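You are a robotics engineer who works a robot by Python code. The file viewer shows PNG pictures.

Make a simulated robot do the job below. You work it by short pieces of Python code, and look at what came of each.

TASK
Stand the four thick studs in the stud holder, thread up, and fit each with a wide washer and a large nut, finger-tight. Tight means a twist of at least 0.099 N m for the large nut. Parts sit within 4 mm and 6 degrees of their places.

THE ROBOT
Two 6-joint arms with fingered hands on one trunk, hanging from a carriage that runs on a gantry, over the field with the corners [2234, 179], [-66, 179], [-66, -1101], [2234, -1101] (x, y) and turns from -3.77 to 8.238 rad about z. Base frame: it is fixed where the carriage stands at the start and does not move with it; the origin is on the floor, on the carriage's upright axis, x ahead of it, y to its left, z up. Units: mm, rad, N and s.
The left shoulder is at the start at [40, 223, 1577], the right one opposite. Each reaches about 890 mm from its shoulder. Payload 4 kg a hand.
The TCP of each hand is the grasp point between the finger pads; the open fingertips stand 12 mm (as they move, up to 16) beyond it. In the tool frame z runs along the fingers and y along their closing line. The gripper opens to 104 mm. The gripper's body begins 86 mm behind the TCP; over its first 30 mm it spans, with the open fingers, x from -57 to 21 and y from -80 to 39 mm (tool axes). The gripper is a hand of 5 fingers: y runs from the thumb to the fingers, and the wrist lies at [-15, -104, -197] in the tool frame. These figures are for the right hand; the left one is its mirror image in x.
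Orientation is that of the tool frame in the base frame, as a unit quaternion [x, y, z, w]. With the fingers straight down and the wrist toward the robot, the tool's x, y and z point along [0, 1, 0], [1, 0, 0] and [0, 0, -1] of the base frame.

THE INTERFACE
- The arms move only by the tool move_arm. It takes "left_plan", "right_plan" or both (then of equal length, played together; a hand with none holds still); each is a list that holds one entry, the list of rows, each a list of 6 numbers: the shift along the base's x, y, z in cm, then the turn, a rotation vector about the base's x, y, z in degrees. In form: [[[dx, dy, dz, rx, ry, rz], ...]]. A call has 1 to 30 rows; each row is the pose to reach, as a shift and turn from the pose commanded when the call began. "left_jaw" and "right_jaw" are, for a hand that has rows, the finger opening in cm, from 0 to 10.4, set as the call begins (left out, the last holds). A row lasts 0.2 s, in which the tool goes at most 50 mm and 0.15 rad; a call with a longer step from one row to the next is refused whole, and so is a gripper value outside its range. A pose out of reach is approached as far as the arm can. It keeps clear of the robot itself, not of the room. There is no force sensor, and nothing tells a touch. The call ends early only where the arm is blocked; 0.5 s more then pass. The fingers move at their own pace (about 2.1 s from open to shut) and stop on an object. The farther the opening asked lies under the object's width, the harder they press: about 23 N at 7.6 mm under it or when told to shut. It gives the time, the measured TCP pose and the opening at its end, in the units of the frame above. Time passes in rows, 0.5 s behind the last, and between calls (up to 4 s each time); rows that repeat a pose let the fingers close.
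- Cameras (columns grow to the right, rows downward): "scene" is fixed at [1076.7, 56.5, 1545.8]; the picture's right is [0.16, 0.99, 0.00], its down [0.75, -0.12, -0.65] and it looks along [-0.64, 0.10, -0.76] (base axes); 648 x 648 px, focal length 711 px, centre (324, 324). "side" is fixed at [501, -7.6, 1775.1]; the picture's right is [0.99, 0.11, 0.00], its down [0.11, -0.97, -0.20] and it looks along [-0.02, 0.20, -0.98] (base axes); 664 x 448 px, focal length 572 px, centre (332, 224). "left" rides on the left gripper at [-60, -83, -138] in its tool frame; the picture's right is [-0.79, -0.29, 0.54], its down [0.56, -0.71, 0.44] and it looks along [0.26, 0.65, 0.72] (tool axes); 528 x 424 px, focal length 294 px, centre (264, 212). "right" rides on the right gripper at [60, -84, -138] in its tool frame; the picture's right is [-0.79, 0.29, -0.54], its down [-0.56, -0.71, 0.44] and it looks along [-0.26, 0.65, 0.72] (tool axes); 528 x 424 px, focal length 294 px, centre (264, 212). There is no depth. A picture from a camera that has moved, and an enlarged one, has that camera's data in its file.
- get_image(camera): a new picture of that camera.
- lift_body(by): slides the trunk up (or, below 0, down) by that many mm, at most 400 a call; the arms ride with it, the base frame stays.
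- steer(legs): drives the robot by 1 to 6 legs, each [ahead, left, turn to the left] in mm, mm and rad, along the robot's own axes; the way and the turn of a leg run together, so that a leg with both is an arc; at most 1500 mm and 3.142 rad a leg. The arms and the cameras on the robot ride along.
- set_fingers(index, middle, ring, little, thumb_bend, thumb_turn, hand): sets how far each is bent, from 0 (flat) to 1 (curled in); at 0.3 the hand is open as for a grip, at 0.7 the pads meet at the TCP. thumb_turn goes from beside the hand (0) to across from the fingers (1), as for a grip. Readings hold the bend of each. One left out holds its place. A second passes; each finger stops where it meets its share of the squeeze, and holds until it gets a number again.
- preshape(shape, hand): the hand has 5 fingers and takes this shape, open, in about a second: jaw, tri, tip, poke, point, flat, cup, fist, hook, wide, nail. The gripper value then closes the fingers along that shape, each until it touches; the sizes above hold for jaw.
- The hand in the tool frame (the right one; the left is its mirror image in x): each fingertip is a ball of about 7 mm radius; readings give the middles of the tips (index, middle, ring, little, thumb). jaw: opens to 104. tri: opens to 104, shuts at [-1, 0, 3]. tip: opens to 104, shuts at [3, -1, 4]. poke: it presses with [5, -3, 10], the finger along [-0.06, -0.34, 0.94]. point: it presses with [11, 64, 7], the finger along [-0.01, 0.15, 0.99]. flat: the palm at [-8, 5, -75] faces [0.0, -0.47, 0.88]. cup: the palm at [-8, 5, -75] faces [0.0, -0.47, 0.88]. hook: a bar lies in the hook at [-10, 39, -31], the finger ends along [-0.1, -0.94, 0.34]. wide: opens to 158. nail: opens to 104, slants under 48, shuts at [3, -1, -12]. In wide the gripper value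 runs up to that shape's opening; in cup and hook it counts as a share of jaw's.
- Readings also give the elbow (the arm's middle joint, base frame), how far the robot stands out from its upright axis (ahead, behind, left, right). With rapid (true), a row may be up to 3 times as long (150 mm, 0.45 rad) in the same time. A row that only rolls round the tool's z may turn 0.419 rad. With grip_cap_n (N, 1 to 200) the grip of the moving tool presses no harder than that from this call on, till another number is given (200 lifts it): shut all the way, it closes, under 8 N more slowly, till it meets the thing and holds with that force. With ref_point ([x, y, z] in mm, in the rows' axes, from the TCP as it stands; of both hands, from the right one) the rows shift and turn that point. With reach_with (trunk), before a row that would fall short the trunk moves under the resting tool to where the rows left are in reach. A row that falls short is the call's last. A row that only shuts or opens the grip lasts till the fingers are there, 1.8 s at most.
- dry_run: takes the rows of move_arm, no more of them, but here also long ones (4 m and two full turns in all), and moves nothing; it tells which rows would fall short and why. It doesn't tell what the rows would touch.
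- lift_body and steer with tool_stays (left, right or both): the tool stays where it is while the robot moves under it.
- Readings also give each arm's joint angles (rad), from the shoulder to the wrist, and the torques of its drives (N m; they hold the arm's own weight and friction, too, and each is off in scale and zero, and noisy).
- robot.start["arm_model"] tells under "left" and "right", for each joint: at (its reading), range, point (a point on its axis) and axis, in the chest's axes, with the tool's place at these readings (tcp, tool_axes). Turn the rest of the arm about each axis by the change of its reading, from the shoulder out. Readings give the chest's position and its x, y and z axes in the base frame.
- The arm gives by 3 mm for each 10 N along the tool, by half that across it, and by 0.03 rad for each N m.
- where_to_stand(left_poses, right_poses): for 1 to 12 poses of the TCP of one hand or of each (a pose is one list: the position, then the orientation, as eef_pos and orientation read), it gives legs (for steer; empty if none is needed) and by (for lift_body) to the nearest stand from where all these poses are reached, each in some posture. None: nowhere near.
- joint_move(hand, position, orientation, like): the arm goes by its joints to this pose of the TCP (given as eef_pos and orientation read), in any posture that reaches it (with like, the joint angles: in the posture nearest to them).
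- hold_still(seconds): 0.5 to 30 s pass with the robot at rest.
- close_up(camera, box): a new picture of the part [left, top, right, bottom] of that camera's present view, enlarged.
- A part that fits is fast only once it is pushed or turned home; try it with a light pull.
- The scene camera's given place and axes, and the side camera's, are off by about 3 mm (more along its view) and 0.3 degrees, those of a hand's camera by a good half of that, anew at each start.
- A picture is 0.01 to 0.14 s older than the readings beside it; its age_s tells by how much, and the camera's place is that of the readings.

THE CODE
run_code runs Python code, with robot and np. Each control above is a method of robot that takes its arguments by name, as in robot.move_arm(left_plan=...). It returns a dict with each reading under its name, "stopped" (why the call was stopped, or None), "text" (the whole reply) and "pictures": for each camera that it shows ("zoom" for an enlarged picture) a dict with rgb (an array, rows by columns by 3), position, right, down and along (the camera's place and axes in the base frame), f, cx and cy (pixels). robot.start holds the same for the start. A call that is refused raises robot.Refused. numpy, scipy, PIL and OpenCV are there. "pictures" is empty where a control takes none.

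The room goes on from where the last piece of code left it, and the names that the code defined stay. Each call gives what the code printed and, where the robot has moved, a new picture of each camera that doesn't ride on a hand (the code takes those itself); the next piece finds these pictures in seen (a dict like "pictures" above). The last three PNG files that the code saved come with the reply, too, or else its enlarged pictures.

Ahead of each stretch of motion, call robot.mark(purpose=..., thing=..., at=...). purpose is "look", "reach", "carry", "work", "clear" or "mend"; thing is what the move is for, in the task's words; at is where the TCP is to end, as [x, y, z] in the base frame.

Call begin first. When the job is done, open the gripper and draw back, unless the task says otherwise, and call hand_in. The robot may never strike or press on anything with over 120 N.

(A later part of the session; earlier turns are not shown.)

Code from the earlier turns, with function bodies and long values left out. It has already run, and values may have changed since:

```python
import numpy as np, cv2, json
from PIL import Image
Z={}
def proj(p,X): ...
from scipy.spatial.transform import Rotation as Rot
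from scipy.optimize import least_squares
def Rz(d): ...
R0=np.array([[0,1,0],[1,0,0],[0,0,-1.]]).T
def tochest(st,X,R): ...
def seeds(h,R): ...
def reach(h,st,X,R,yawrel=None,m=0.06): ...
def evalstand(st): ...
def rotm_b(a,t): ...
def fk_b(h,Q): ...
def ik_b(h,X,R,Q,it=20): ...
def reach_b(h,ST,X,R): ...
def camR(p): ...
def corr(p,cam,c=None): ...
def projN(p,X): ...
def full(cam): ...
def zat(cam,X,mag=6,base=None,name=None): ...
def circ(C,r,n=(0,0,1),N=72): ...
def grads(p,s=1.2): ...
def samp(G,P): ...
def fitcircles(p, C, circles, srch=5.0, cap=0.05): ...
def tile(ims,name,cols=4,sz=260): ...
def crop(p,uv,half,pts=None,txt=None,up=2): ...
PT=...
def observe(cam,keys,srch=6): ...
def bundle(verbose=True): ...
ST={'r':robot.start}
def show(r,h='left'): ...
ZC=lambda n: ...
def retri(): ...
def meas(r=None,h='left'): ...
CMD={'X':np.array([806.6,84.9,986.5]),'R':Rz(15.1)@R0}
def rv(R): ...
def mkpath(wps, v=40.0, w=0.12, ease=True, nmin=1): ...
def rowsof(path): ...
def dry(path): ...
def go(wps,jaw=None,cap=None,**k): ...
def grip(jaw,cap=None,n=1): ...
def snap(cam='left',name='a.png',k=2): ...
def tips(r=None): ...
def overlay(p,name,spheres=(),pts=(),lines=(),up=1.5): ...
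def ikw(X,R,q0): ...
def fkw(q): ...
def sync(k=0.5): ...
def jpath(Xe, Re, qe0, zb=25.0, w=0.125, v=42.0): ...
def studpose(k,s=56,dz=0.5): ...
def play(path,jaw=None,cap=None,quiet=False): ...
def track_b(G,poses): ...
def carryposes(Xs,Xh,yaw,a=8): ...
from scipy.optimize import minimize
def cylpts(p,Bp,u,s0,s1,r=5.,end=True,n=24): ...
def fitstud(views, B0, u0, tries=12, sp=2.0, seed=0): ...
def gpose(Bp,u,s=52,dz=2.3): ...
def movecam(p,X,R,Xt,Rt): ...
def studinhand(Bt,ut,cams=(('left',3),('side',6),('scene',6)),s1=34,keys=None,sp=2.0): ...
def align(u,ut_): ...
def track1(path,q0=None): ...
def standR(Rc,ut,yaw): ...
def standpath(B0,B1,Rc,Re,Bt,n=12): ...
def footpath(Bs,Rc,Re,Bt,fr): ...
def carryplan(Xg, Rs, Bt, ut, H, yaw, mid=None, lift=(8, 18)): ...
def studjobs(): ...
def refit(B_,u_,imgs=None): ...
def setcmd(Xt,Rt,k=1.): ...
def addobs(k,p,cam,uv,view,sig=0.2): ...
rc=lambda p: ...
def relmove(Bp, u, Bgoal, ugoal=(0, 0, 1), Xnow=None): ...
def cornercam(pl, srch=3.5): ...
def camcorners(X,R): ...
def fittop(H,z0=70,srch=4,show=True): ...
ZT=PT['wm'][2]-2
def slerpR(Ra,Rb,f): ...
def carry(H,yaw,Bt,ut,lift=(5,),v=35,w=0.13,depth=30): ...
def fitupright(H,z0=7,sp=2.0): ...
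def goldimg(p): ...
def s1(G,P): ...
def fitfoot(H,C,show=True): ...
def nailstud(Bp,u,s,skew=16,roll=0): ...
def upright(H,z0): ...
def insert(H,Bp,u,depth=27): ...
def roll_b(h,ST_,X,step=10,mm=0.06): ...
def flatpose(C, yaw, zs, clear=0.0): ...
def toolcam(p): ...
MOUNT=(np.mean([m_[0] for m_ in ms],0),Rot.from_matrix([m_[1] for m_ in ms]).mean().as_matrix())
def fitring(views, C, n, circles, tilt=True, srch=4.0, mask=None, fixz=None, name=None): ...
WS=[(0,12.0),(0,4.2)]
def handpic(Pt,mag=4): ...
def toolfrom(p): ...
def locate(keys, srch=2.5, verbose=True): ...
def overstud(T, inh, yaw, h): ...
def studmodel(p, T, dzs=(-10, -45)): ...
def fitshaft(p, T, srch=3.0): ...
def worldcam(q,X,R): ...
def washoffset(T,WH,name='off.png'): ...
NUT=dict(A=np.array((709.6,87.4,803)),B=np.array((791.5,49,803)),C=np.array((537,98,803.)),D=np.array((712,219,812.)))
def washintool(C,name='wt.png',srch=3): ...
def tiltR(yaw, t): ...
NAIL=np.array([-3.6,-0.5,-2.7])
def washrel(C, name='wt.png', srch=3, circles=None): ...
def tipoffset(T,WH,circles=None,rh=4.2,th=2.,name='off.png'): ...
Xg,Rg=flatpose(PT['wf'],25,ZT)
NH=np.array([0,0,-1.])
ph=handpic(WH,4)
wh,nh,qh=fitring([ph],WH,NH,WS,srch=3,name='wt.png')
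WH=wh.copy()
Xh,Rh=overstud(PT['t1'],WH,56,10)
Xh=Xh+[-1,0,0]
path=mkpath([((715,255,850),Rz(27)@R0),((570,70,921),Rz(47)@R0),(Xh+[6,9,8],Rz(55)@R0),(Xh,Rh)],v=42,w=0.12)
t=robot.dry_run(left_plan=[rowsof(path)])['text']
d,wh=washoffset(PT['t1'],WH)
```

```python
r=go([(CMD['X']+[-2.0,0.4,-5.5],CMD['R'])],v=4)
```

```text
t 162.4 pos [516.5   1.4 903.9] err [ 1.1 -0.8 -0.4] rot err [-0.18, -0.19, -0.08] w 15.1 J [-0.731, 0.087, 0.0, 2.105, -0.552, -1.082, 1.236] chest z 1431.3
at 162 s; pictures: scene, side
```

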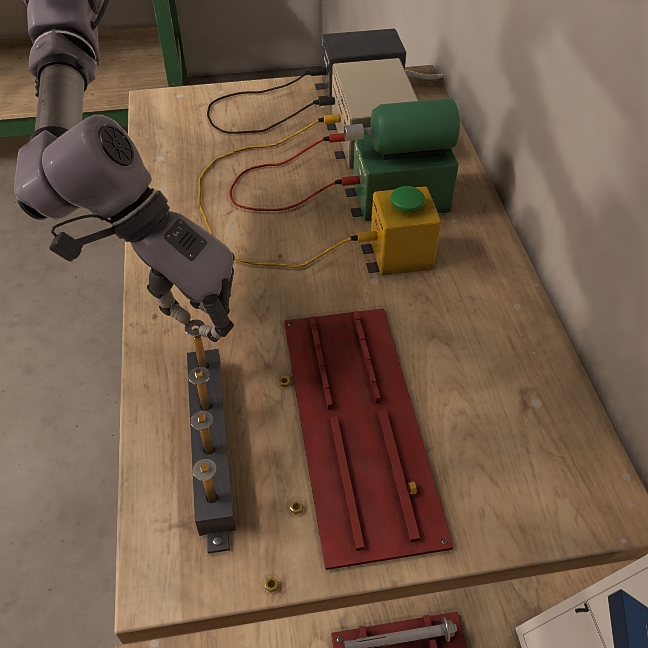

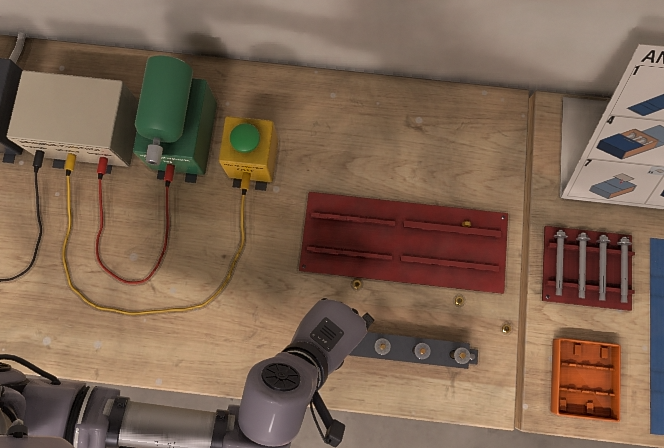

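```python
d,wh=tipoffset(PT['t1'],WH);print(np.round(d,2))
```

```text
in hand [-3.6 -3.6 -5.9] sc [0.7 0.9 0.3] corr [0.8 0.8 1.5] res [-0.1 -0.   0.1 -0.1]
[-1.  -0.2  4.2]
at 162 s; pictures: off.png
```

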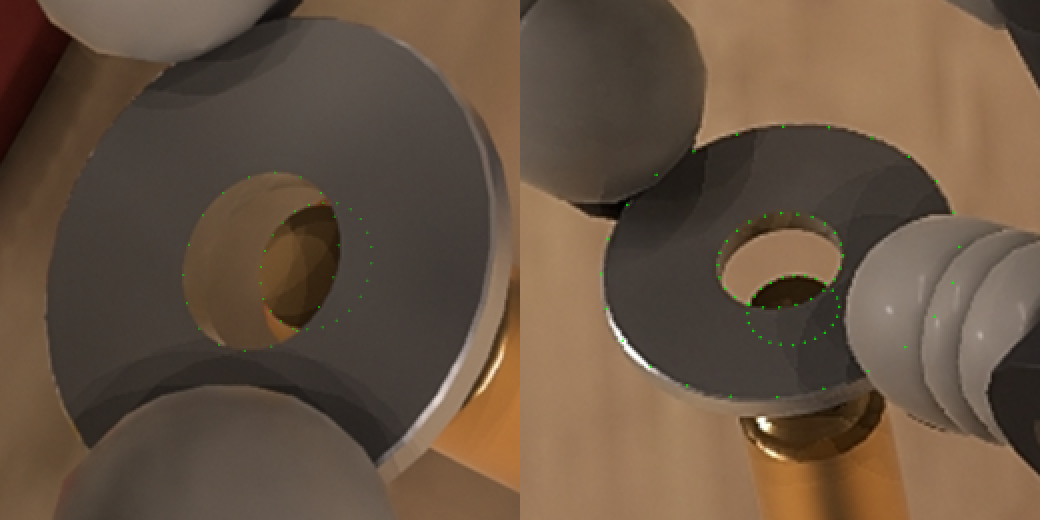

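```python
X0=CMD['X'].copy()
r=play([(X0+[1.1,0.2,-1.5],CMD['R']),(X0+[1.1,0.2,-4],CMD['R']),(X0+[1.1,0.2,-7],CMD['R']),(X0+[1.1,0.2,-10],CMD['R'])])
ph=handpic(WH+[0,0,3],5);ps=zat('scene',PT['t1'],6)
tile([crop(ph,proj(ph,WH),150),crop(ps,proj(ps,PT['t1']),120)],'on.png',cols=2,sz=400)
def nutedges(C,n,u,p,H=6.5,AF=13.):
    # edges of a nut with top centre C, axis n, a flat's normal u, as seen from camera p: points and tangents
    n=n/np.linalg.norm(n);u=u-n*(u@n);u/=np.linalg.norm(u);w=np.cross(n,u);v=p['position']-C;v/=np.linalg.norm(v);P=[];Tn=[];Rc=AF/np.sqrt(3)
    for k in range(6):
        a=k*np.pi/3;f=np.cos(a)*u+np.sin(a)*w;t=np.cross(n,f)
        s=np.linspace(-0.75,0.75,7)*Rc/2;drop=np.maximum(0,np.hypot(AF/2,s)-AF/2*0.97)*0.58
        P.append(C+f*AF/2+s[:,None]*t-drop[:,None]*n);Tn.append(np.tile(t,(7,1)))
        if f@v>0.12: P.append(C+f*AF/2+s[:,None]*t-(H-drop[:,None])*n);Tn.append(np.tile(t,(7,1)))
        c=np.cos(a+np.pi/6)*u+np.sin(a+np.pi/6)*w;f2=np.cos(a+np.pi/3)*u+np.sin(a+np.pi/3)*w
        if max(f@v,f2@v)>0.1: P.append(C+c*Rc-np.linspace(1.2,H-1.2,5)[:,None]*n);Tn.append(np.tile(n,(5,1)))
    th=np.linspace(0,2*np.pi,30,endpoint=False);d=np.cos(th)[:,None]*u+np.sin(th)[:,None]*w
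    P.append(C+RH*d);Tn.append(np.cross(n,d))
    return np.vstack(P),np.vstack(Tn)
RH=4.1
def fitnut(views,C,n,u,tilt=False,srch=3.,arange=30,free=(0,1,2),name=None,H=6.5,nc=500):
    C=np.array(C,float);n0=np.array(n,float)/np.linalg.norm(n);u0=np.array(u,float);u0=u0-n0*(u0@n0);u0/=np.linalg.norm(u0);w0=np.cross(n0,u0)
    def pose(x):
        Q=Rot.from_rotvec((u0*x[4]+w0*x[5])/7).as_matrix()@Rot.from_rotvec(n0*x[3]/7).as_matrix();return C+x[:3],Q@n0,Q@u0
    ppm=[p['f']/((C-p['position'])@p['along']) for p in views]
    def mk(f): return [grads(p,max(0.8,f*k)) for p,k in zip(views,ppm)],f
    def score(x,GG):
        G,f=GG;c,nn,uu=pose(x);s=0
        for p,(gx,gy),k in zip(views,G,ppm):
            Q,Tn=nutedges(c,nn,uu,p,H);P=projN(p,Q);t=projN(p,Q+0.1*Tn)-P;t/=np.linalg.norm(t,axis=1)[:,None]+1e-9
            s+=np.tanh(np.linalg.norm(samp(gx,P)*t[:,1:2]-samp(gy,P)*t[:,0:1],axis=-1)*max(0.8,f*k)/0.15).mean()
        return s/len(views)
    sg=np.zeros(6);sg[list(free)]=srch/2;sg[3]=np.radians(arange)*7/1.5;sg[4:]=0.6*tilt;fr=np.nonzero(sg)[0]
    def ex(y): x=np.zeros(6);x[fr]=y;return x
    rng=np.random.default_rng(2);G1,G2=mk(0.35),mk(0.1)
    cand=sorted([np.zeros(6)]+[rng.normal(0,1,6)*sg for _ in range(nc)],key=lambda x:-score(x,G1))[:4]
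    def nm(y,G,stp): return minimize(lambda y:-score(ex(y),G),y,method='Nelder-Mead',options=dict(initial_simplex=np.vstack([y,y+stp*np.eye(len(y))]),xatol=0.03,fatol=2e-3))
    rs=[nm(nm(x[fr],G1,0.6).x,G2,0.2) for x in cand];b=min(rs,key=lambda r:r.fun);c,nn,uu=pose(ex(b.x))
    ims=[crop(p,proj(p,c-3*nn),k*15,projN(p,nutedges(c,nn,uu,p,H)[0]),up=3) for p,k in zip(views,ppm)]
    if name: tile(ims,name,cols=len(ims),sz=420)
    return c,nn,uu,-b.fun,ims
def azi(u): return np.degrees(np.arctan2(u[1],u[0]))
NP_={};ims=[]
for k in 'ABC':
    c,nn,uu,sc,im=fitnut([Z['s_'+k],Z['d_'+k]],[*NUT[k][:2],806],[0,0,1],[1,0,0]);NP_[k]=(c,azi(uu)%60);ims+=im;print(k,c,round(azi(uu)%60,1),round(sc,2))
c,nn,uu,sc,im=fitnut([Z['s_D'],Z['d_D']],[712,216,812],[0,-1,0],[0,0,1],tilt=True,arange=3);print('D',c,nn,uu,sc);ims+=im;NP_['D']=(c,nn)
tile(ims,'nuts.png',cols=4,sz=280)
```

```text
t 163.5 pos [517.2   2.1 894.4] err [ 0.7 -0.3  0.1] rot err [-0.18, -0.19, -0.08] w 15.1 J [-0.724, 0.084, 0.0, 2.07, -0.56, -1.056, 1.251] chest z 1431.3
A [709.7  87.3 806. ] 11.0 0.82
B [791.5  49.7 805.8] 12.1 0.76
C [535.1  95.6 806.3] 47.3 0.83
D [712.  215.7 812.3] [ 0.1 -1.   0. ] [0. 0. 1.] 0.896201074139475
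at 164 s; pictures: scene, side, on.png, nuts.png
```

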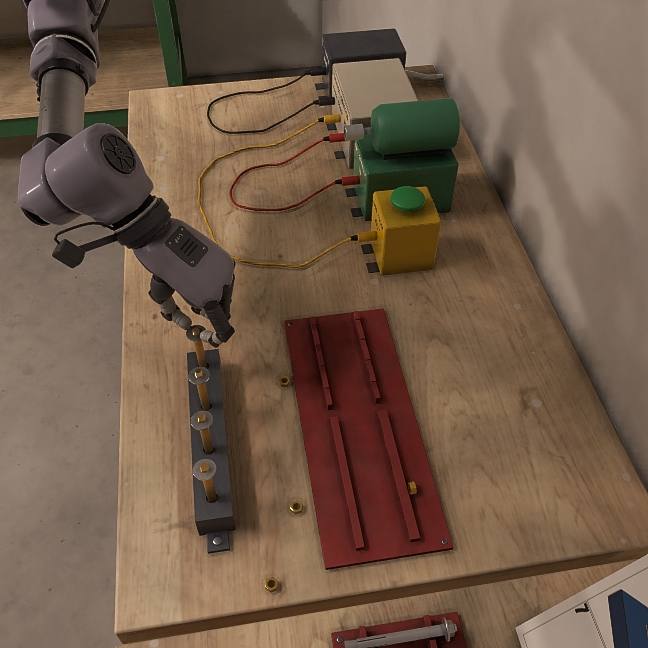

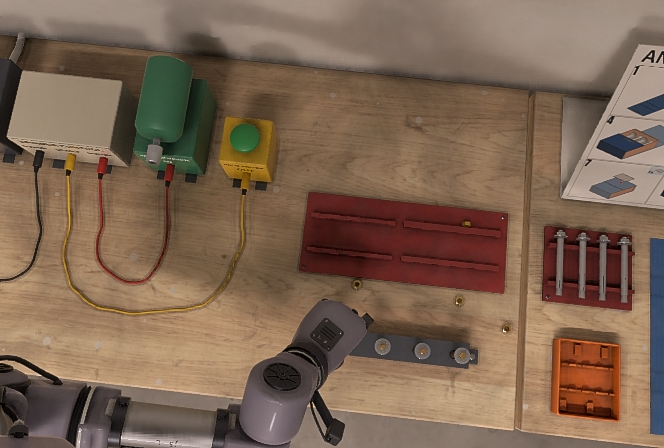

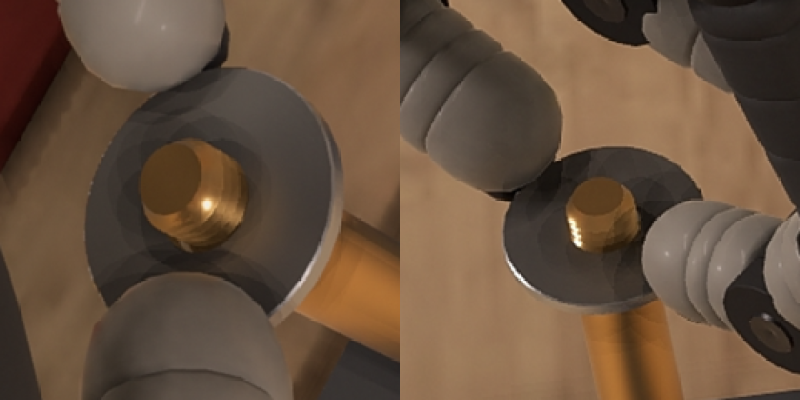

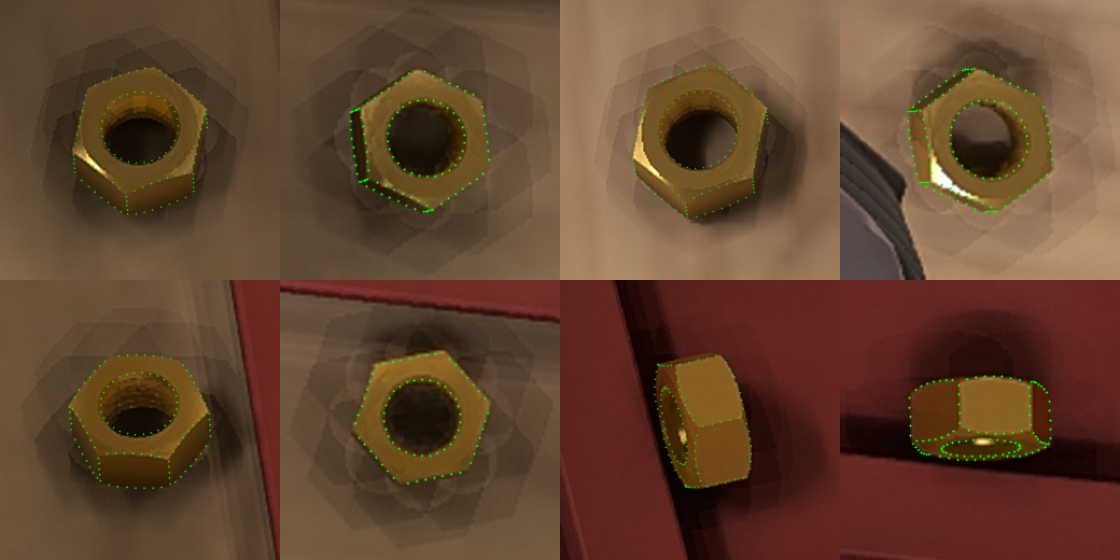

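```python
am=robot.start['arm_model']['left'];print({k:(v if k!='joints' else None) for k,v in am.items()} if isinstance(am,dict) else am)
NI=np.array([-3.7,-1.5,-10.])
qc=np.array(ST['r']['left_joint angles'])
for s in('t1','t2','t3','t4'):
    for sgn in(1,-1):
        ys=np.arange(56,200*sgn,4*sgn);path=[overstud(PT[s],NI,y,2) for y in ys]
        q=qc.copy();out=[]
        for y,(X,R) in zip(ys,path):
            q,e,mar=ikw(X,R,q);m=min(mar.min(),-q[5]-0.15,q[1]+0.25)
            if e>1 or m<0.03: break
            out.append((y,q.copy()))
        print(s,sgn,'to',out[-1][0],np.round(out[-1][1],2).tolist(),'e',round(e,1))
```

```text
{'at': [0.04643, 0.2707, 0.0, 1.78373, 0.24138, -1.17722, 0.06109], 'range': [[-1.15192, 2.96706], [-0.40143, 2.56563], [0.0, 0.0], [0.03491, 2.51327], [-2.86234, 2.86234], [-2.00713, 2.00713], [-3.00197, 3.00197]], 'point': [[40.0, 152.3, 0.0], [40.0, 223.0, 0.0], [44.6, 250.6, -99.4], [85.6, 315.0, -329.8], [188.9, 317.3, -333.4], [395.1, 367.9, -278.9], [428.2, 367.9, -322.8]], 'axis': [[0.0, -1.0, 0.0], [0.9989, 0.0, 0.0464], [0.0, 0.0, 0.0], [0.0124, -0.9636, -0.2671], [-0.9669, 0.0565, -0.2487], [-0.0488, -0.9981, -0.0368], [-0.6019, 0.0, 0.7986]], 'slides': [False, False, False, False, False, False, False], 'tcp': [499.5, 352.9, -476.1], 'tool_axes': [[0.0, 1.0, 0.0], [1.0, 0.0, 0.0001], [0.0001, 0.0, -1.0]]}
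t1 1 to 132 [-0.33, -0.0, 0.0, 1.89, -0.52, -1.98, 2.19] e 0.0
t1 -1 to -136 [-0.31, 0.6, 0.0, 1.94, 1.13, -1.92, -2.07] e 0.0
t2 1 to 128 [-0.17, -0.01, 0.0, 1.75, -0.55, -1.96, 2.11] e 0.0
t2 -1 to -128 [-0.12, 0.55, 0.0, 1.79, 1.12, -1.94, -2.0] e 0.0
t3 1 to 128 [0.01, -0.01, 0.0, 1.58, -0.55, -1.96, 2.12] e 0.0
t3 -1 to -120 [0.05, 0.49, 0.0, 1.61, 1.09, -1.94, -1.94] e 0.0
t4 1 to 132 [0.2, -0.0, 0.0, 1.35, -0.51, -1.97, 2.2] e 0.0
t4 -1 to -116 [0.25, 0.41, 0.0, 1.38, 0.99, -1.95, -1.97] e 0.0
at 164 s; pictures: none, as the robot has not moved
```

```python
X0=CMD['X'].copy();Rc=CMD['R'].copy()
robot.mark(purpose='clear',thing='wide washer',at=[float(a) for a in X0+[0,0,24]])
r=play([(X0+[0,0,-0.5],Rc)],jaw=32)
Cn=NP_['C'][0];yawC=NP_['C'][1]-60+13.5
Xg,Rg=flatpose(Cn,yawC,ZT);print(Xg,yawC)
path=mkpath([(X0+[0,1,25],Rc),((525,55,919),Rz(30)@R0),((533,92,880),Rz(8)@R0),(Xg+[0,-1,45],Rg),(Xg+[0,0,20],Rg)],v=40,w=0.13)
print(len(path),track1(path)[0]);t=robot.dry_run(left_plan=[rowsof(path)])['text'];print(t[:300])
robot.mark(purpose='reach',thing='large nut',at=[float(a) for a in Xg])
if t.startswith('every row'): r=play(path,jaw=24)
```

```text
t 164.8 pos [517.    2.2 894.4] err [ 0.5 -0.2  0.6] rot err [-0.18, -0.19, -0.08] w 32.4 J [-0.726, 0.084, 0.0, 2.07, -0.56, -1.058, 1.251] chest z 1431.3
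[535.6  99.2 796.8] 0.8120864506429015
10 0.15340655949768903
every row is in reach
left fingertips at the last pose, as now bent (base frame): [[559.0, 91.0, 828.0], [533.0, 109.0, 864.0], [528.0, 125.0, 872.0], [525.0, 141.0, 878.0], [512.0, 98.0, 829.0]]
t 168.0 pos [535.8 100.1 815.3] err [ 0.2  0.9 -1.5] rot err [-0.33, 0.16, 0.08] w 23.3 J [-0.728, 0.634, 0.0, 1.696, 0.38, -0.312, 0.271] chest z 1431.3
at 168 s; pictures: scene, side
```

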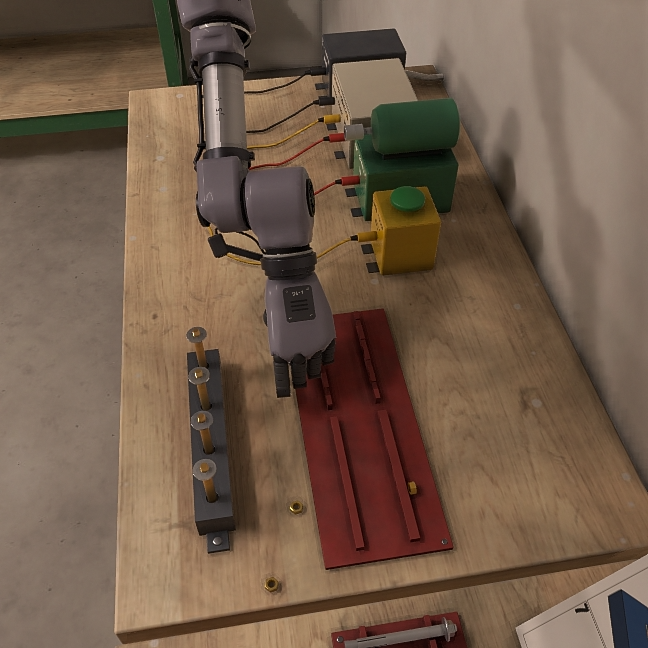

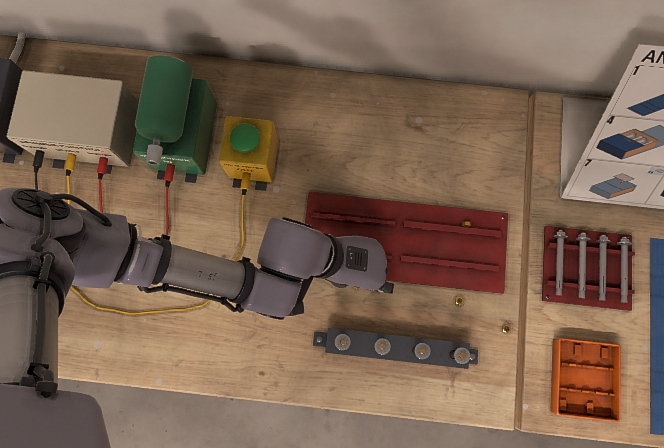

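```python
def nutrel(Cn,az,name='wt.png',srch=3):
    X,R=toolfrom(full('left'));c=R.T@(np.array(Cn)-X);ph=handpic(c+[0,0,2],5);pw=worldcam(ph,X,R)
    c2,nn,uu,sc,_=fitnut([pw],Cn,[0,0,1],[np.cos(np.radians(az)),np.sin(np.radians(az)),0],srch=srch,arange=5,free=(0,1),name=name)
    N=X+R@NAIL;print('nut minus nails',c2-N,'tool',R.T@(c2-X),'az',round(azi(uu),1),'sc',round(sc,2),'arm err',X-CMD['X']);return c2-N,X,R
dn,X,R=nutrel(Cn,NP_['C'][1])
print(ST['r']['left_fingertips'])
for s in('t1','t2','t3','t4'):
    vs=[zat('scene',PT[s]-[0,0,8],6),zat('side',PT[s]-[0,0,8],6)];Z['w'+s]=vs
    C4,n4,q4=fitring(vs,PT[s]-[0,0,8.2],[0,0,1],[(0,12.)],srch=1,tilt=False);print(s,C4,q4)
Image.fromarray(full('left')['rgb']).save('f_left.png')
```

```text
nut minus nails [ -0.9  -0.7 -12.7] tool [-4.2 -1.4 10. ] az 47.3 sc 0.62 arm err [-0.4  1.4 -0.6]
[[-8.6, 18.6, -11.9], [9.9, -4.2, -47.0], [26.1, -7.5, -55.0], [42.3, -9.9, -61.9], [-1.9, -20.4, -12.8]]
t1 [519.2  -2.8 897.6] 0.7291666666666666
t2 [579.5  -2.8 897.6] 0.71875
t3 [639.7  -2.8 897.5] 0.828125
t4 [699.4  -3.1 897.4] 0.7708333333333334
at 168 s; pictures: wt.png, f_left.png
```

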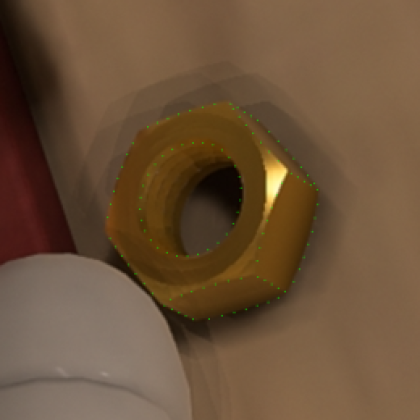

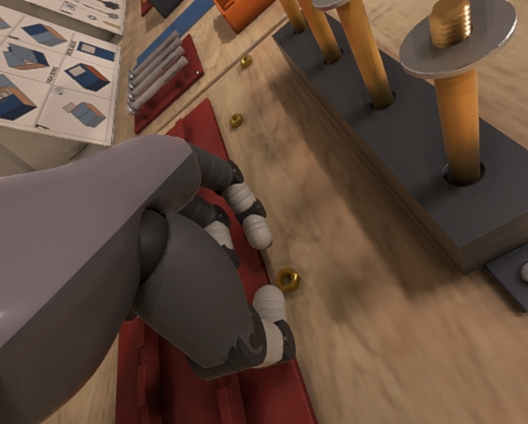

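```python
X0=CMD['X'].copy()
r=go([(X0+[-0.3,0.3,-13],Rg),(X0+[-0.3,0.3,-22.3],Rg)],v=8)
dn,X,R=nutrel(Cn,NP_['C'][1]);print(r['left_fingertips'])
ph=handpic([-4,-1,-10],4);overlay(ph,'hp.png',spheres=[(np.array(t),7) for t in np.array(r['left_fingertips'])[[0,4]]],up=1.5)
```

```text
t 169.1 pos [534.7  98.8 794.7] err [-0.6 -0.7  0.2] rot err [-0.24, 0.08, 0.08] w 23.5 J [-0.677, 0.585, 0.0, 1.632, 0.463, -0.304, 0.138] chest z 1431.4
nut minus nails [ 0.  -0.2  8.2] tool [ -3.8  -0.5 -10.9] az 47.4 sc 0.66 arm err [0.  0.6 0.8]
[[-8.6, 18.6, -11.9], [9.9, -4.2, -47.0], [26.1, -7.5, -55.0], [42.3, -9.9, -61.9], [-1.9, -20.4, -12.8]]
at 169 s; pictures: scene, side, wt.png, hp.png
```

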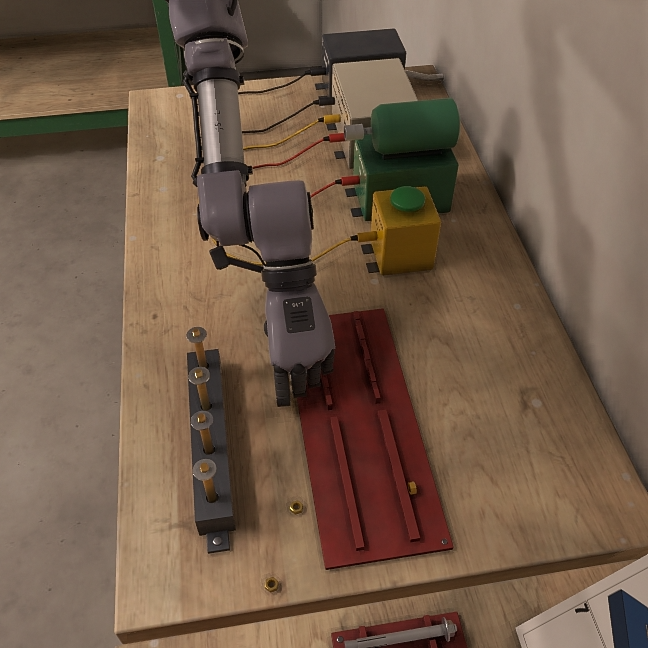

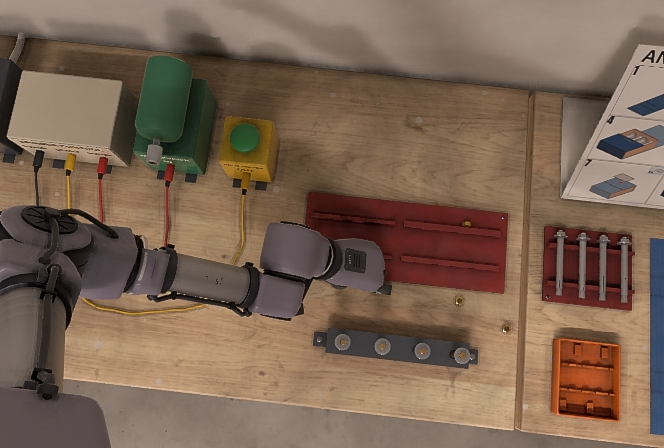

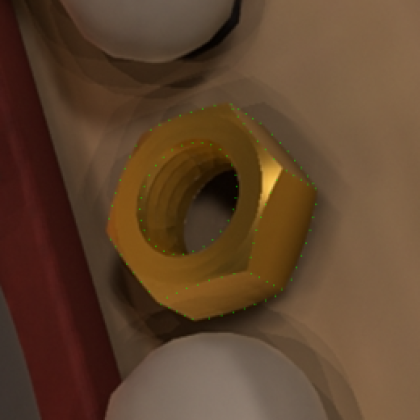

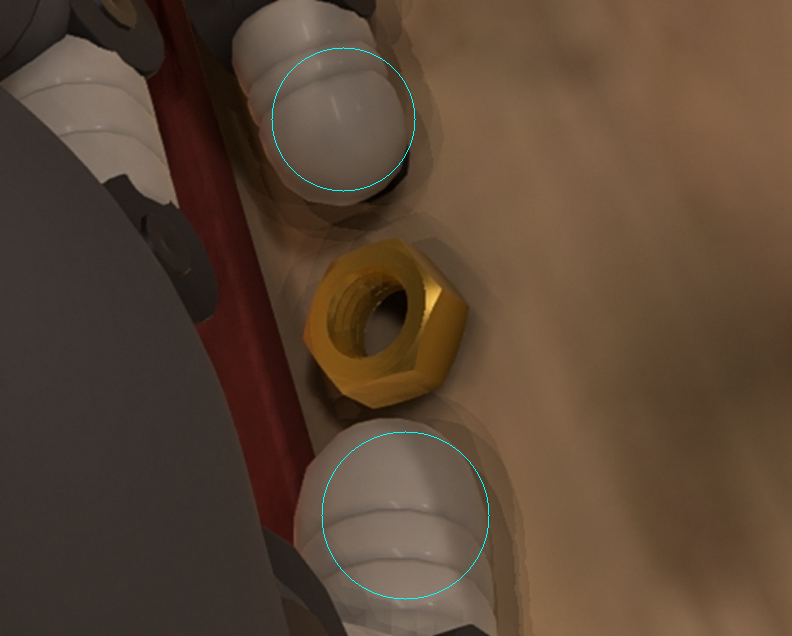

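```python
r=grip(0,cap=5)
robot.mark(purpose='carry',thing='large nut',at=[float(a) for a in overstud(PT['t1'],NI,120,5)[0]])
r=play([(CMD['X']+[0,0,8],CMD['R']),(CMD['X']+[0,0,16],CMD['R'])])
UI=Rz(13.5)@np.array([0,1.,0])
def nutinhand(NI,UI,NH=(0,0,-1.),name='wt.png',srch=2.5,arange=10,free=(0,1,2)):
    ph=handpic(NI+[0,0,2],6);c,nn,uu,sc,_=fitnut([ph],NI,NH,UI,tilt=True,srch=srch,arange=arange,free=free,name=name)
    print('nut in hand',np.round(c,2).tolist(),'axis',np.round(nn,3).tolist(),'flat skew',round(azi(uu)-90,1),'sc',round(sc,2));return c,nn,uu
c,nn,uu=nutinhand(np.array([-3.8,-2,-10.5]),UI);print(r['left_fingertips'])
ph=handpic([-4,-1,-10],4);Image.fromarray(ph['rgb']).save('hp.png')
```

```text
t 169.8 pos [534.2  98.9 794.5] err [-1.1 -0.6 -0. ] rot err [-0.33, 0.16, 0.08] w 13.1 J [-0.679, 0.585, 0.0, 1.632, 0.463, -0.304, 0.138] chest z 1431.4
t 170.7 pos [535.1  99.6 810.9] err [-0.2  0.1  0.4] rot err [-0.33, 0.16, 0.08] w 7.2 J [-0.717, 0.62, 0.0, 1.681, 0.398, -0.309, 0.239] chest z 1431.3
nut in hand [-4.42, -2.54, -12.27] axis [-0.129, 0.221, -0.967] flat skew 10.3 sc 0.45
[[-7.1, 8.9, -11.1], [10.0, -4.1, -54.0], [26.1, -6.9, -61.8], [41.3, -10.1, -66.5], [-0.1, -13.8, -13.1]]
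at 171 s; pictures: scene, side, wt.png, hp.png
```

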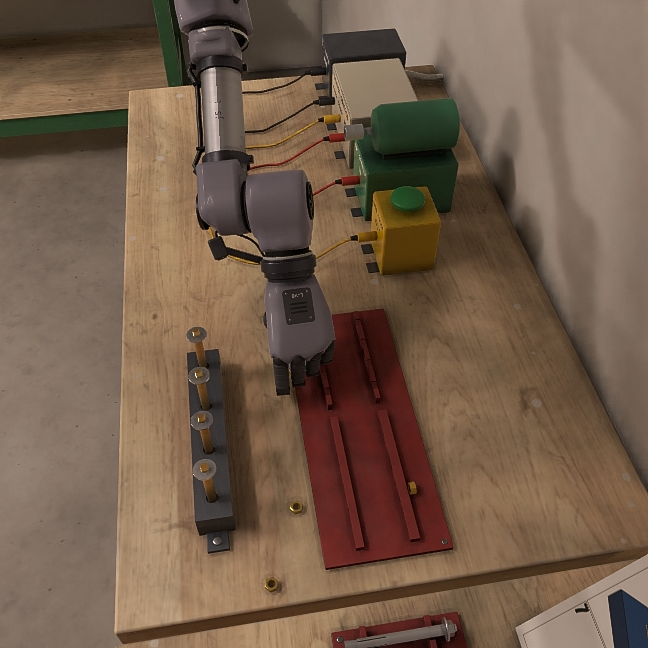

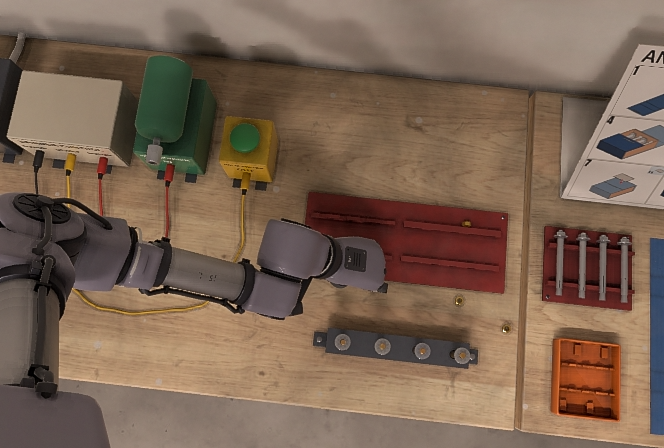

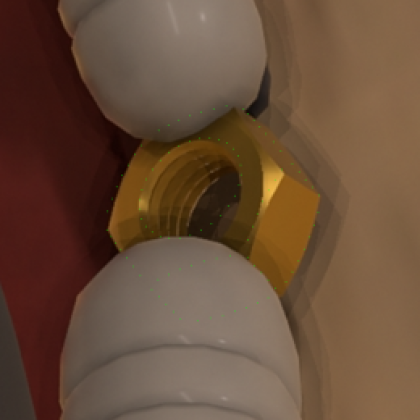

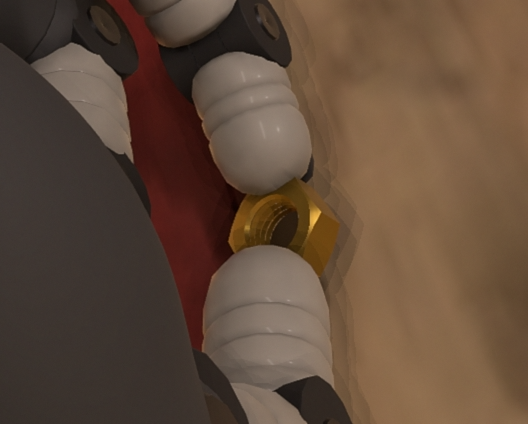

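```python
def fingermask(p,hand=True):
    rgb=cv2.GaussianBlur(p['rgb'],(0,0),1.2).astype(float)+1;sat=(rgb[...,0]-rgb[...,2])/rgb[...,0]
    m=(sat<0.30).astype(np.uint8);m=cv2.morphologyEx(m,cv2.MORPH_OPEN,np.ones((9,9),np.uint8));return cv2.dilate(m,np.ones((7,7),np.uint8))>0
def fitnut2(views,C,n,u,tilt=1.,srch=2.,arange=8,free=(0,1,2),name=None,H=6.5,nc=400,masks=None,prior=None,verbose=False):
    C=np.array(C,float);n0=np.array(n,float)/np.linalg.norm(n);u0=np.array(u,float);u0=u0-n0*(u0@n0);u0/=np.linalg.norm(u0);w0=np.cross(n0,u0)
    def pose(x):
        Q=Rot.from_rotvec((u0*x[4]+w0*x[5])/7).as_matrix()@Rot.from_rotvec(n0*x[3]/7).as_matrix();return C+x[:3],Q@n0,Q@u0
    ppm=[p['f']/((C-p['position'])@p['along']) for p in views];masks=masks or [fingermask(p) for p in views]
    def mk(f): return [[g*(~m)[...,None] for g in grads(p,max(0.8,f*k))] for p,k,m in zip(views,ppm,masks)],f
    def score(x,GG):
        G,f=GG;c,nn,uu=pose(x);s=0
        for p,(gx,gy),k in zip(views,G,ppm):
            Q,Tn=nutedges(c,nn,uu,p,H);P=projN(p,Q);t=projN(p,Q+0.1*Tn)-P;t/=np.linalg.norm(t,axis=1)[:,None]+1e-9
            s+=np.tanh(np.linalg.norm(samp(gx,P)*t[:,1:2]-samp(gy,P)*t[:,0:1],axis=-1)*max(0.8,f*k)/0.15).sum()/110
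        return s/len(views)
    sg=np.zeros(6);sg[list(free)]=srch/2;sg[3]=np.radians(arange)*7/1.5;sg[4:]=0.8*tilt;fr=np.nonzero(sg)[0]
    def ex(y): x=np.zeros(6);x[fr]=y;return x
    rng=np.random.default_rng(2);G1,G2=mk(0.3),mk(0.1)
    cand=sorted([np.zeros(6)]+[rng.normal(0,1,6)*sg for _ in range(nc)],key=lambda x:-score(x,G1))[:6]
    def nm(y,G,stp): return minimize(lambda y:-score(ex(y),G),y,method='Nelder-Mead',options=dict(initial_simplex=np.vstack([y,y+stp*np.eye(len(y))]),xatol=0.02,fatol=1e-3))
    rs=sorted([nm(nm(x[fr],G1,0.6).x,G2,0.2) for x in cand],key=lambda r:r.fun)
    if verbose:
        for b in rs: c,nn,uu=pose(ex(b.x));print(round(-b.fun,3),np.round(c,2).tolist(),np.round(nn,3).tolist(),round(azi(uu),1))
    b=rs[0];c,nn,uu=pose(ex(b.x));ims=[]
    for p,k,m in zip(views,ppm,masks):
        P=projN(p,nutedges(c,nn,uu,p,H)[0]);P=P[~m[np.clip(P[:,1].astype(int),0,m.shape[0]-1),np.clip(P[:,0].astype(int),0,m.shape[1]-1)]]
        ims.append(crop(p,proj(p,c-3*nn),k*13,P,up=3))
    if name:
        big=[]
        for p,k,m in zip(views,ppm,masks):
            uv=proj(p,c-3*nn);h=k*13;M=np.array([[260/h,0,260-uv[0]*260/h],[0,260/h,260-uv[1]*260/h]]);im=cv2.warpAffine(p['rgb'],M,(520,520),flags=cv2.INTER_CUBIC)
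            for q in projN(p,nutedges(c,nn,uu,p,H)[0]):
                if not m[int(np.clip(q[1],0,m.shape[0]-1)),int(np.clip(q[0],0,m.shape[1]-1))]: cv2.circle(im,tuple(int(round(a)) for a in M@[*q,1]),1,(0,255,0),-1)
            big.append(im)
        Image.fromarray(np.hstack(big)).save(name)
    return c,nn,uu,-b.fun,ims
ph=handpic([-4,-2,-8],6)
c,nn,uu,sc,_=fitnut2([ph],[-4,-2,-10.5],[0,0,-1],UI,tilt=1.5,name='n1.png',verbose=True)
c0,_,uu0,sc0,_=fitnut2([ph],[-4,-2,-10.5],[0,0,-1],UI,tilt=0,name='n0.png',verbose=True)
```

```text
0.433 [-3.63, -2.46, -11.53] [-0.009, 0.099, -0.995] 105.2
0.427 [-3.39, -2.05, -10.58] [-0.042, 0.035, -0.998] 105.3
0.427 [-3.37, -2.02, -10.53] [-0.041, 0.033, -0.999] 105.5
0.427 [-3.27, -1.84, -10.25] [-0.043, 0.029, -0.999] 105.5
0.423 [-3.05, -1.65, -10.2] [0.004, 0.064, -0.998] 105.1
0.301 [-4.0, -2.06, -10.99] [-0.196, 0.34, -0.92] 117.8
0.411 [-3.35, -2.24, -10.76] [0.0, 0.0, -1.0] 106.1
0.409 [-3.24, -2.04, -10.45] [0.0, 0.0, -1.0] 106.5
0.408 [-3.12, -1.92, -10.19] [0.0, 0.0, -1.0] 106.6
0.408 [-3.1, -1.89, -10.16] [0.0, 0.0, -1.0] 106.6
0.407 [-3.03, -1.8, -10.0] [0.0, 0.0, -1.0] 106.5
0.4 [-2.82, -1.48, -9.53] [0.0, 0.0, -1.0] 106.2
at 171 s; pictures: n1.png, n0.png
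```

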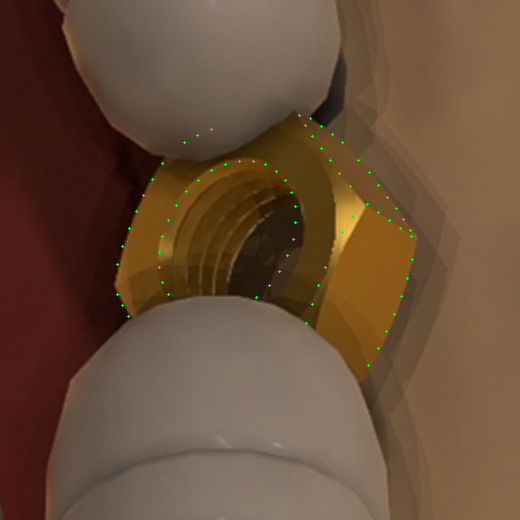

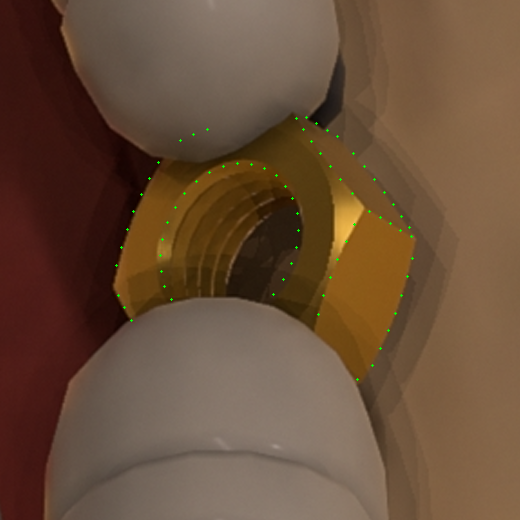

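```python
NI=np.array([-3.4,-2.1,-10.6]);UI=Rz(15.5)@np.array([0,1.,0])
WC=dict(t1=np.array([519.2,-2.8,897.6]),t2=np.array([579.5,-2.8,897.6]),t3=np.array([639.7,-2.8,897.5]),t4=np.array([699.4,-3.1,897.4]))
Xh,Rh=overstud(PT['t1'],NI,120,12)
path=mkpath([((534,97,860),Rz(15)@R0),((527,70,918),Rz(50)@R0),((521,15,922),Rz(100)@R0),(Xh+[0,1,7],Rz(115)@R0),(Xh,Rh)],v=42,w=0.14)
print(Xh,len(path),track1(path)[0]);t=robot.dry_run(left_plan=[rowsof(path)])['text'];print(t[:300])
if t.startswith('every row'): r=play(path)
```

```text
[515.4  -2.6 907.1] 16 0.14363203993386642
every row is in reach
left fingertips at the last pose, as now bent (base frame): [[517.0, 8.0, 918.0], [509.0, -12.0, 961.0], [496.0, -22.0, 969.0], [484.0, -33.0, 974.0], [523.0, -15.0, 920.0]]
t 174.4 pos [516.   -3.1 908. ] err [ 0.6 -0.5  0.9] rot err [0.2, -0.3, 0.27] w 6.1 J [-0.384, -0.037, 0.0, 1.951, -0.618, -1.864, 1.995] chest z 1431.4
at 174 s; pictures: scene, side
```

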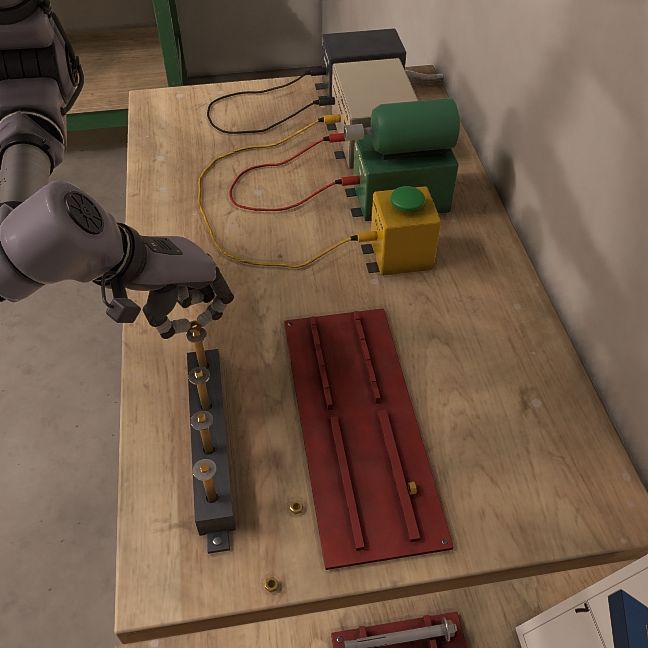

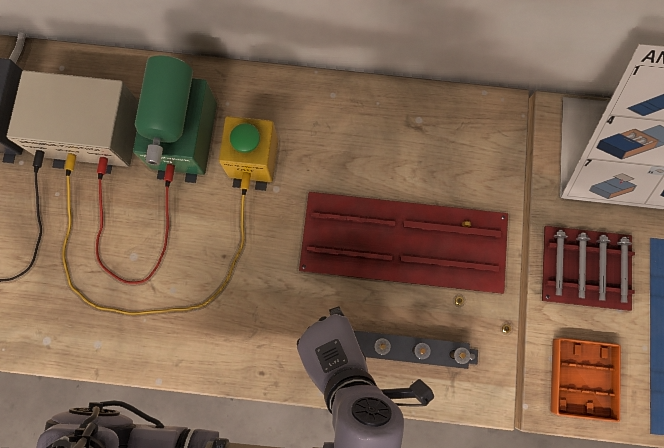

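```python
ph=handpic(NI+[0,0,10],5);Image.fromarray(ph['rgb']).save('hp.png')
ps=zat('scene',PT['t1']+[0,0,4],6,name='s_t1')
Image.fromarray(full('left')['rgb']).save('f_left.png')
```

```text
at 174 s; pictures: hp.png, s_t1.png, f_left.png
```

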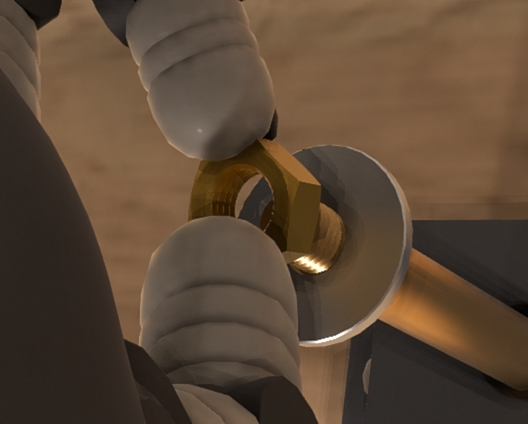

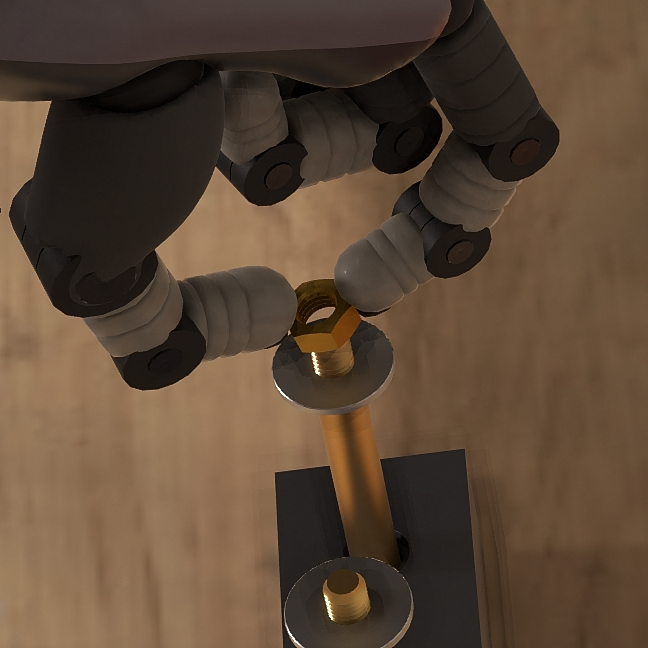

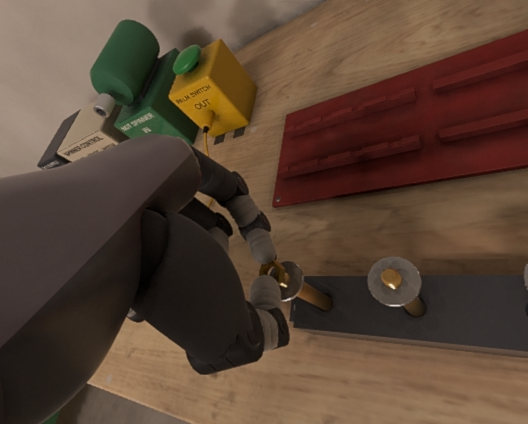

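```python
def ringpix(p,C,r=12.,srch=3.):
    # pixel of a washer's top centre, from its outer rim (top edge all round, lower edge on the near side)
    C=np.array(C,float);v=p['position']-C;v[2]=0;v/=np.linalg.norm(v);Q=circ(C,r,N=96);near=(Q-C)@v>3
    P=projN(p,Q);t=np.roll(P,-1,0)-np.roll(P,1,0);N=np.c_[t[:,1],-t[:,0]];N/=np.linalg.norm(N,axis=1)[:,None]
    P=np.vstack([P,projN(p,Q[near]-[0,0,2.])]);N=np.vstack([N,N[near]]);ppm=p['f']/((C-p['position'])@p['along']);s0=np.zeros(2)
    for sg,rad,stp in((2.0,srch*ppm,1.5),(1.0,2.5,0.25)):
        gx,gy=grads(p,sg);a=np.arange(-rad,rad+1e-6,stp);SS=np.stack(np.meshgrid(a,a),-1).reshape(-1,2)+s0;U=P[None]+SS[:,None]
        e=np.linalg.norm(samp(gx,U)*N[None,:,0:1]+samp(gy,U)*N[None,:,1:2],axis=-1);sc=np.tanh(e/(0.08*(2/sg))).mean(1);s0=SS[sc.argmax()]
    return proj(p,C)+s0,sc.max(),P+s0
def toolpose(s,srch=3.,extra=True):
    # the tool's true place from the washers in the hand camera: gives rays (camera, pixel, point)
    base=full('left');X,R=toolfrom(base);obs=[];ims=[]
    for k,C in WC.items():
        u=proj(base,C);dd=(C-base['position'])@base['along']
        if k!=s and (not extra or dd<60 or not(30<u[0]<498 and 30<u[1]<394) or u[0]<290 and u[1]>120): continue
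        p=worldcam(toolcam(zat('left',C,float(np.clip(dd/35,2,5)),base)),X,R);uv,sc,P=ringpix(p,C,srch=srch if k==s else srch+1)
        if k==s or sc>0.55: obs.append((p,uv,C,k,sc));ims.append(crop(p,uv,p['f']/dd*20,P[::2],k))
    return X,R,obs,ims
def nutoffset(s,NI,UI,NH=np.array([0,0,-1.]),name='off.png',tilt=1.):
    X,R,obs,ims=toolpose(s);ph=handpic(NI+[0,0,3],6);ps=zat('scene',PT[s]+[0,0,3],6)
    c,nn,uu,sc,im1=fitnut2([ph],NI,NH,UI,tilt=tilt,srch=1.5,free=(0,1),nc=200)
    cs,ns,us,ss,im2=fitnut2([ps],X+R@c,R@nn,R@uu,tilt=tilt,srch=3,free=(0,1),nc=400)
    uvs=proj(ps,cs);k2=ps['f']/((cs-ps['position'])@ps['along']);ray_=(c-MOUNT[0])/np.linalg.norm(c-MOUNT[0])
    def state(x): return X+x[:3],Rot.from_rotvec(x[3:6]/100).as_matrix()@R,c+x[6]*ray_
    def res(x):
        Xn,Rn,cn=state(x);r=[x[:3]/1.2,x[3:6]/0.3,[x[6]/0.8]]
        for p,uv,C,k,sc in obs:
            q=movecam(p,X,R,Xn,Rn);r.append((proj(q,C)-uv)*((C-q['position'])@q['along'])/q['f']/(0.15 if k==s else 0.25))
        r.append((proj(ps,Xn+Rn@cn)-uvs)/k2/0.15);return np.concatenate(r)
    so=least_squares(res,np.zeros(7),loss='cauchy',f_scale=3);Xn,Rn,cn=state(so.x);W=Xn+Rn@cn
    print('in hand',np.round(cn,2).tolist(),'axis hand',np.round(R@nn,3).tolist(),'scene',np.round(ns,3).tolist(),'az',round(azi(R@uu),1),round(azi(us),1),'sc',round(sc,2),round(ss,2),[(o[3],round(o[4],2)) for o in obs],'corr',np.round(so.x,2).tolist(),'cost',round(so.cost,1))
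    tile(im1+im2+ims[:2],name,cols=2,sz=380)
    return W-PT[s],cn,nn,uu
d,cn,nn,uu=nutoffset('t1',NI,UI);print(np.round(d,2).tolist())
```

```text
in hand [-2.7, -1.07, -9.55] axis hand [-0.482, 0.426, 0.765] scene [-0.683, 0.47, 0.559] az 105.3 94.3 sc 0.39 0.59 [('t1', np.float64(0.57)), ('t2', np.float64(0.85))] corr [-0.87, 1.18, -1.72, -0.04, 0.15, -0.18, 1.33] cost 25.7
[-1.69, 1.37, 8.56]
at 174 s; pictures: off.png
```

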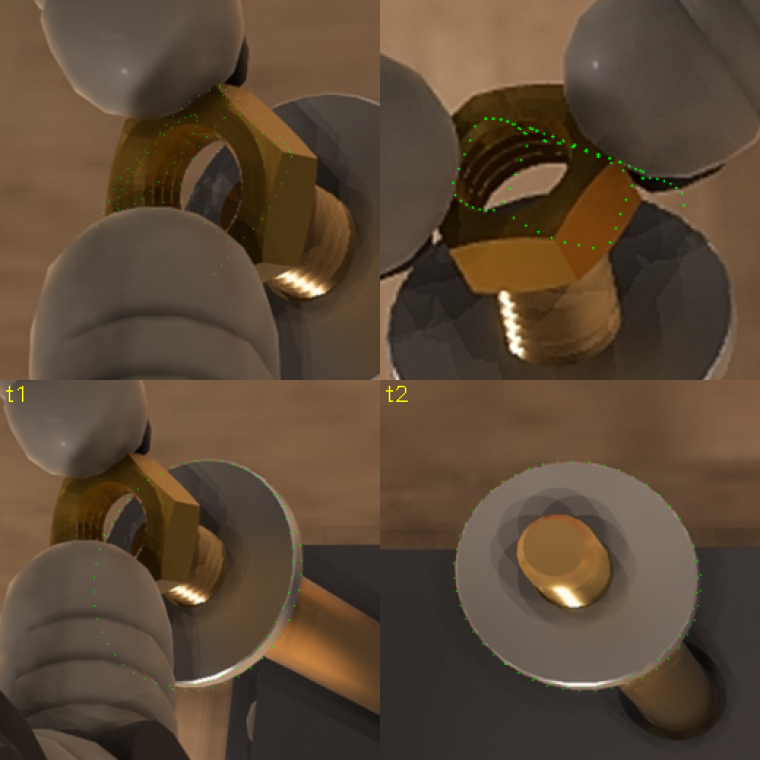

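```python
def big(p,C,half,sz=700,gamma=0.7):
    k=p['f']/((np.array(C)-p['position'])@p['along']);uv=proj(p,C);s=sz/2/(half*k);M=np.array([[s,0,sz/2-uv[0]*s],[0,s,sz/2-uv[1]*s]])
    q=dict(p);q['rgb']=cv2.warpAffine(p['rgb'],M,(sz,sz),flags=cv2.INTER_CUBIC);q['f']=p['f']*s
    c0=proj(p,p['position']+np.array(p['along'])*100);off=np.array([p['cx'],p['cy']])-c0
    q['cx'],q['cy']=M@[*c0,1]+off;q['show']=(255*(q['rgb']/255.)**gamma).astype(np.uint8);return q
X,R=toolfrom(full('left'));ph=handpic(NI+[0,0,3],6);ps=zat('scene',PT['t1']+[0,0,3],6)
bh=big(ph,NI+[0,0,3],13);bs=big(ps,X+R@NI-[0,0,3],13)
print(proj(bh,NI+[0,0,3]),proj(bs,X+R@NI-[0,0,3]))
Image.fromarray(bh['show']).save('bh.png');Image.fromarray(bs['show']).save('bs.png');print(ST['r']['left_fingertips'])
```

```text
[350. 350.] [350. 350.]
[[-7.4, 9.3, -12.1], [9.7, -2.6, -57.0], [27.5, -4.5, -63.2], [42.0, -8.4, -67.3], [-0.1, -13.8, -13.1]]
at 174 s; pictures: bh.png, bs.png
```

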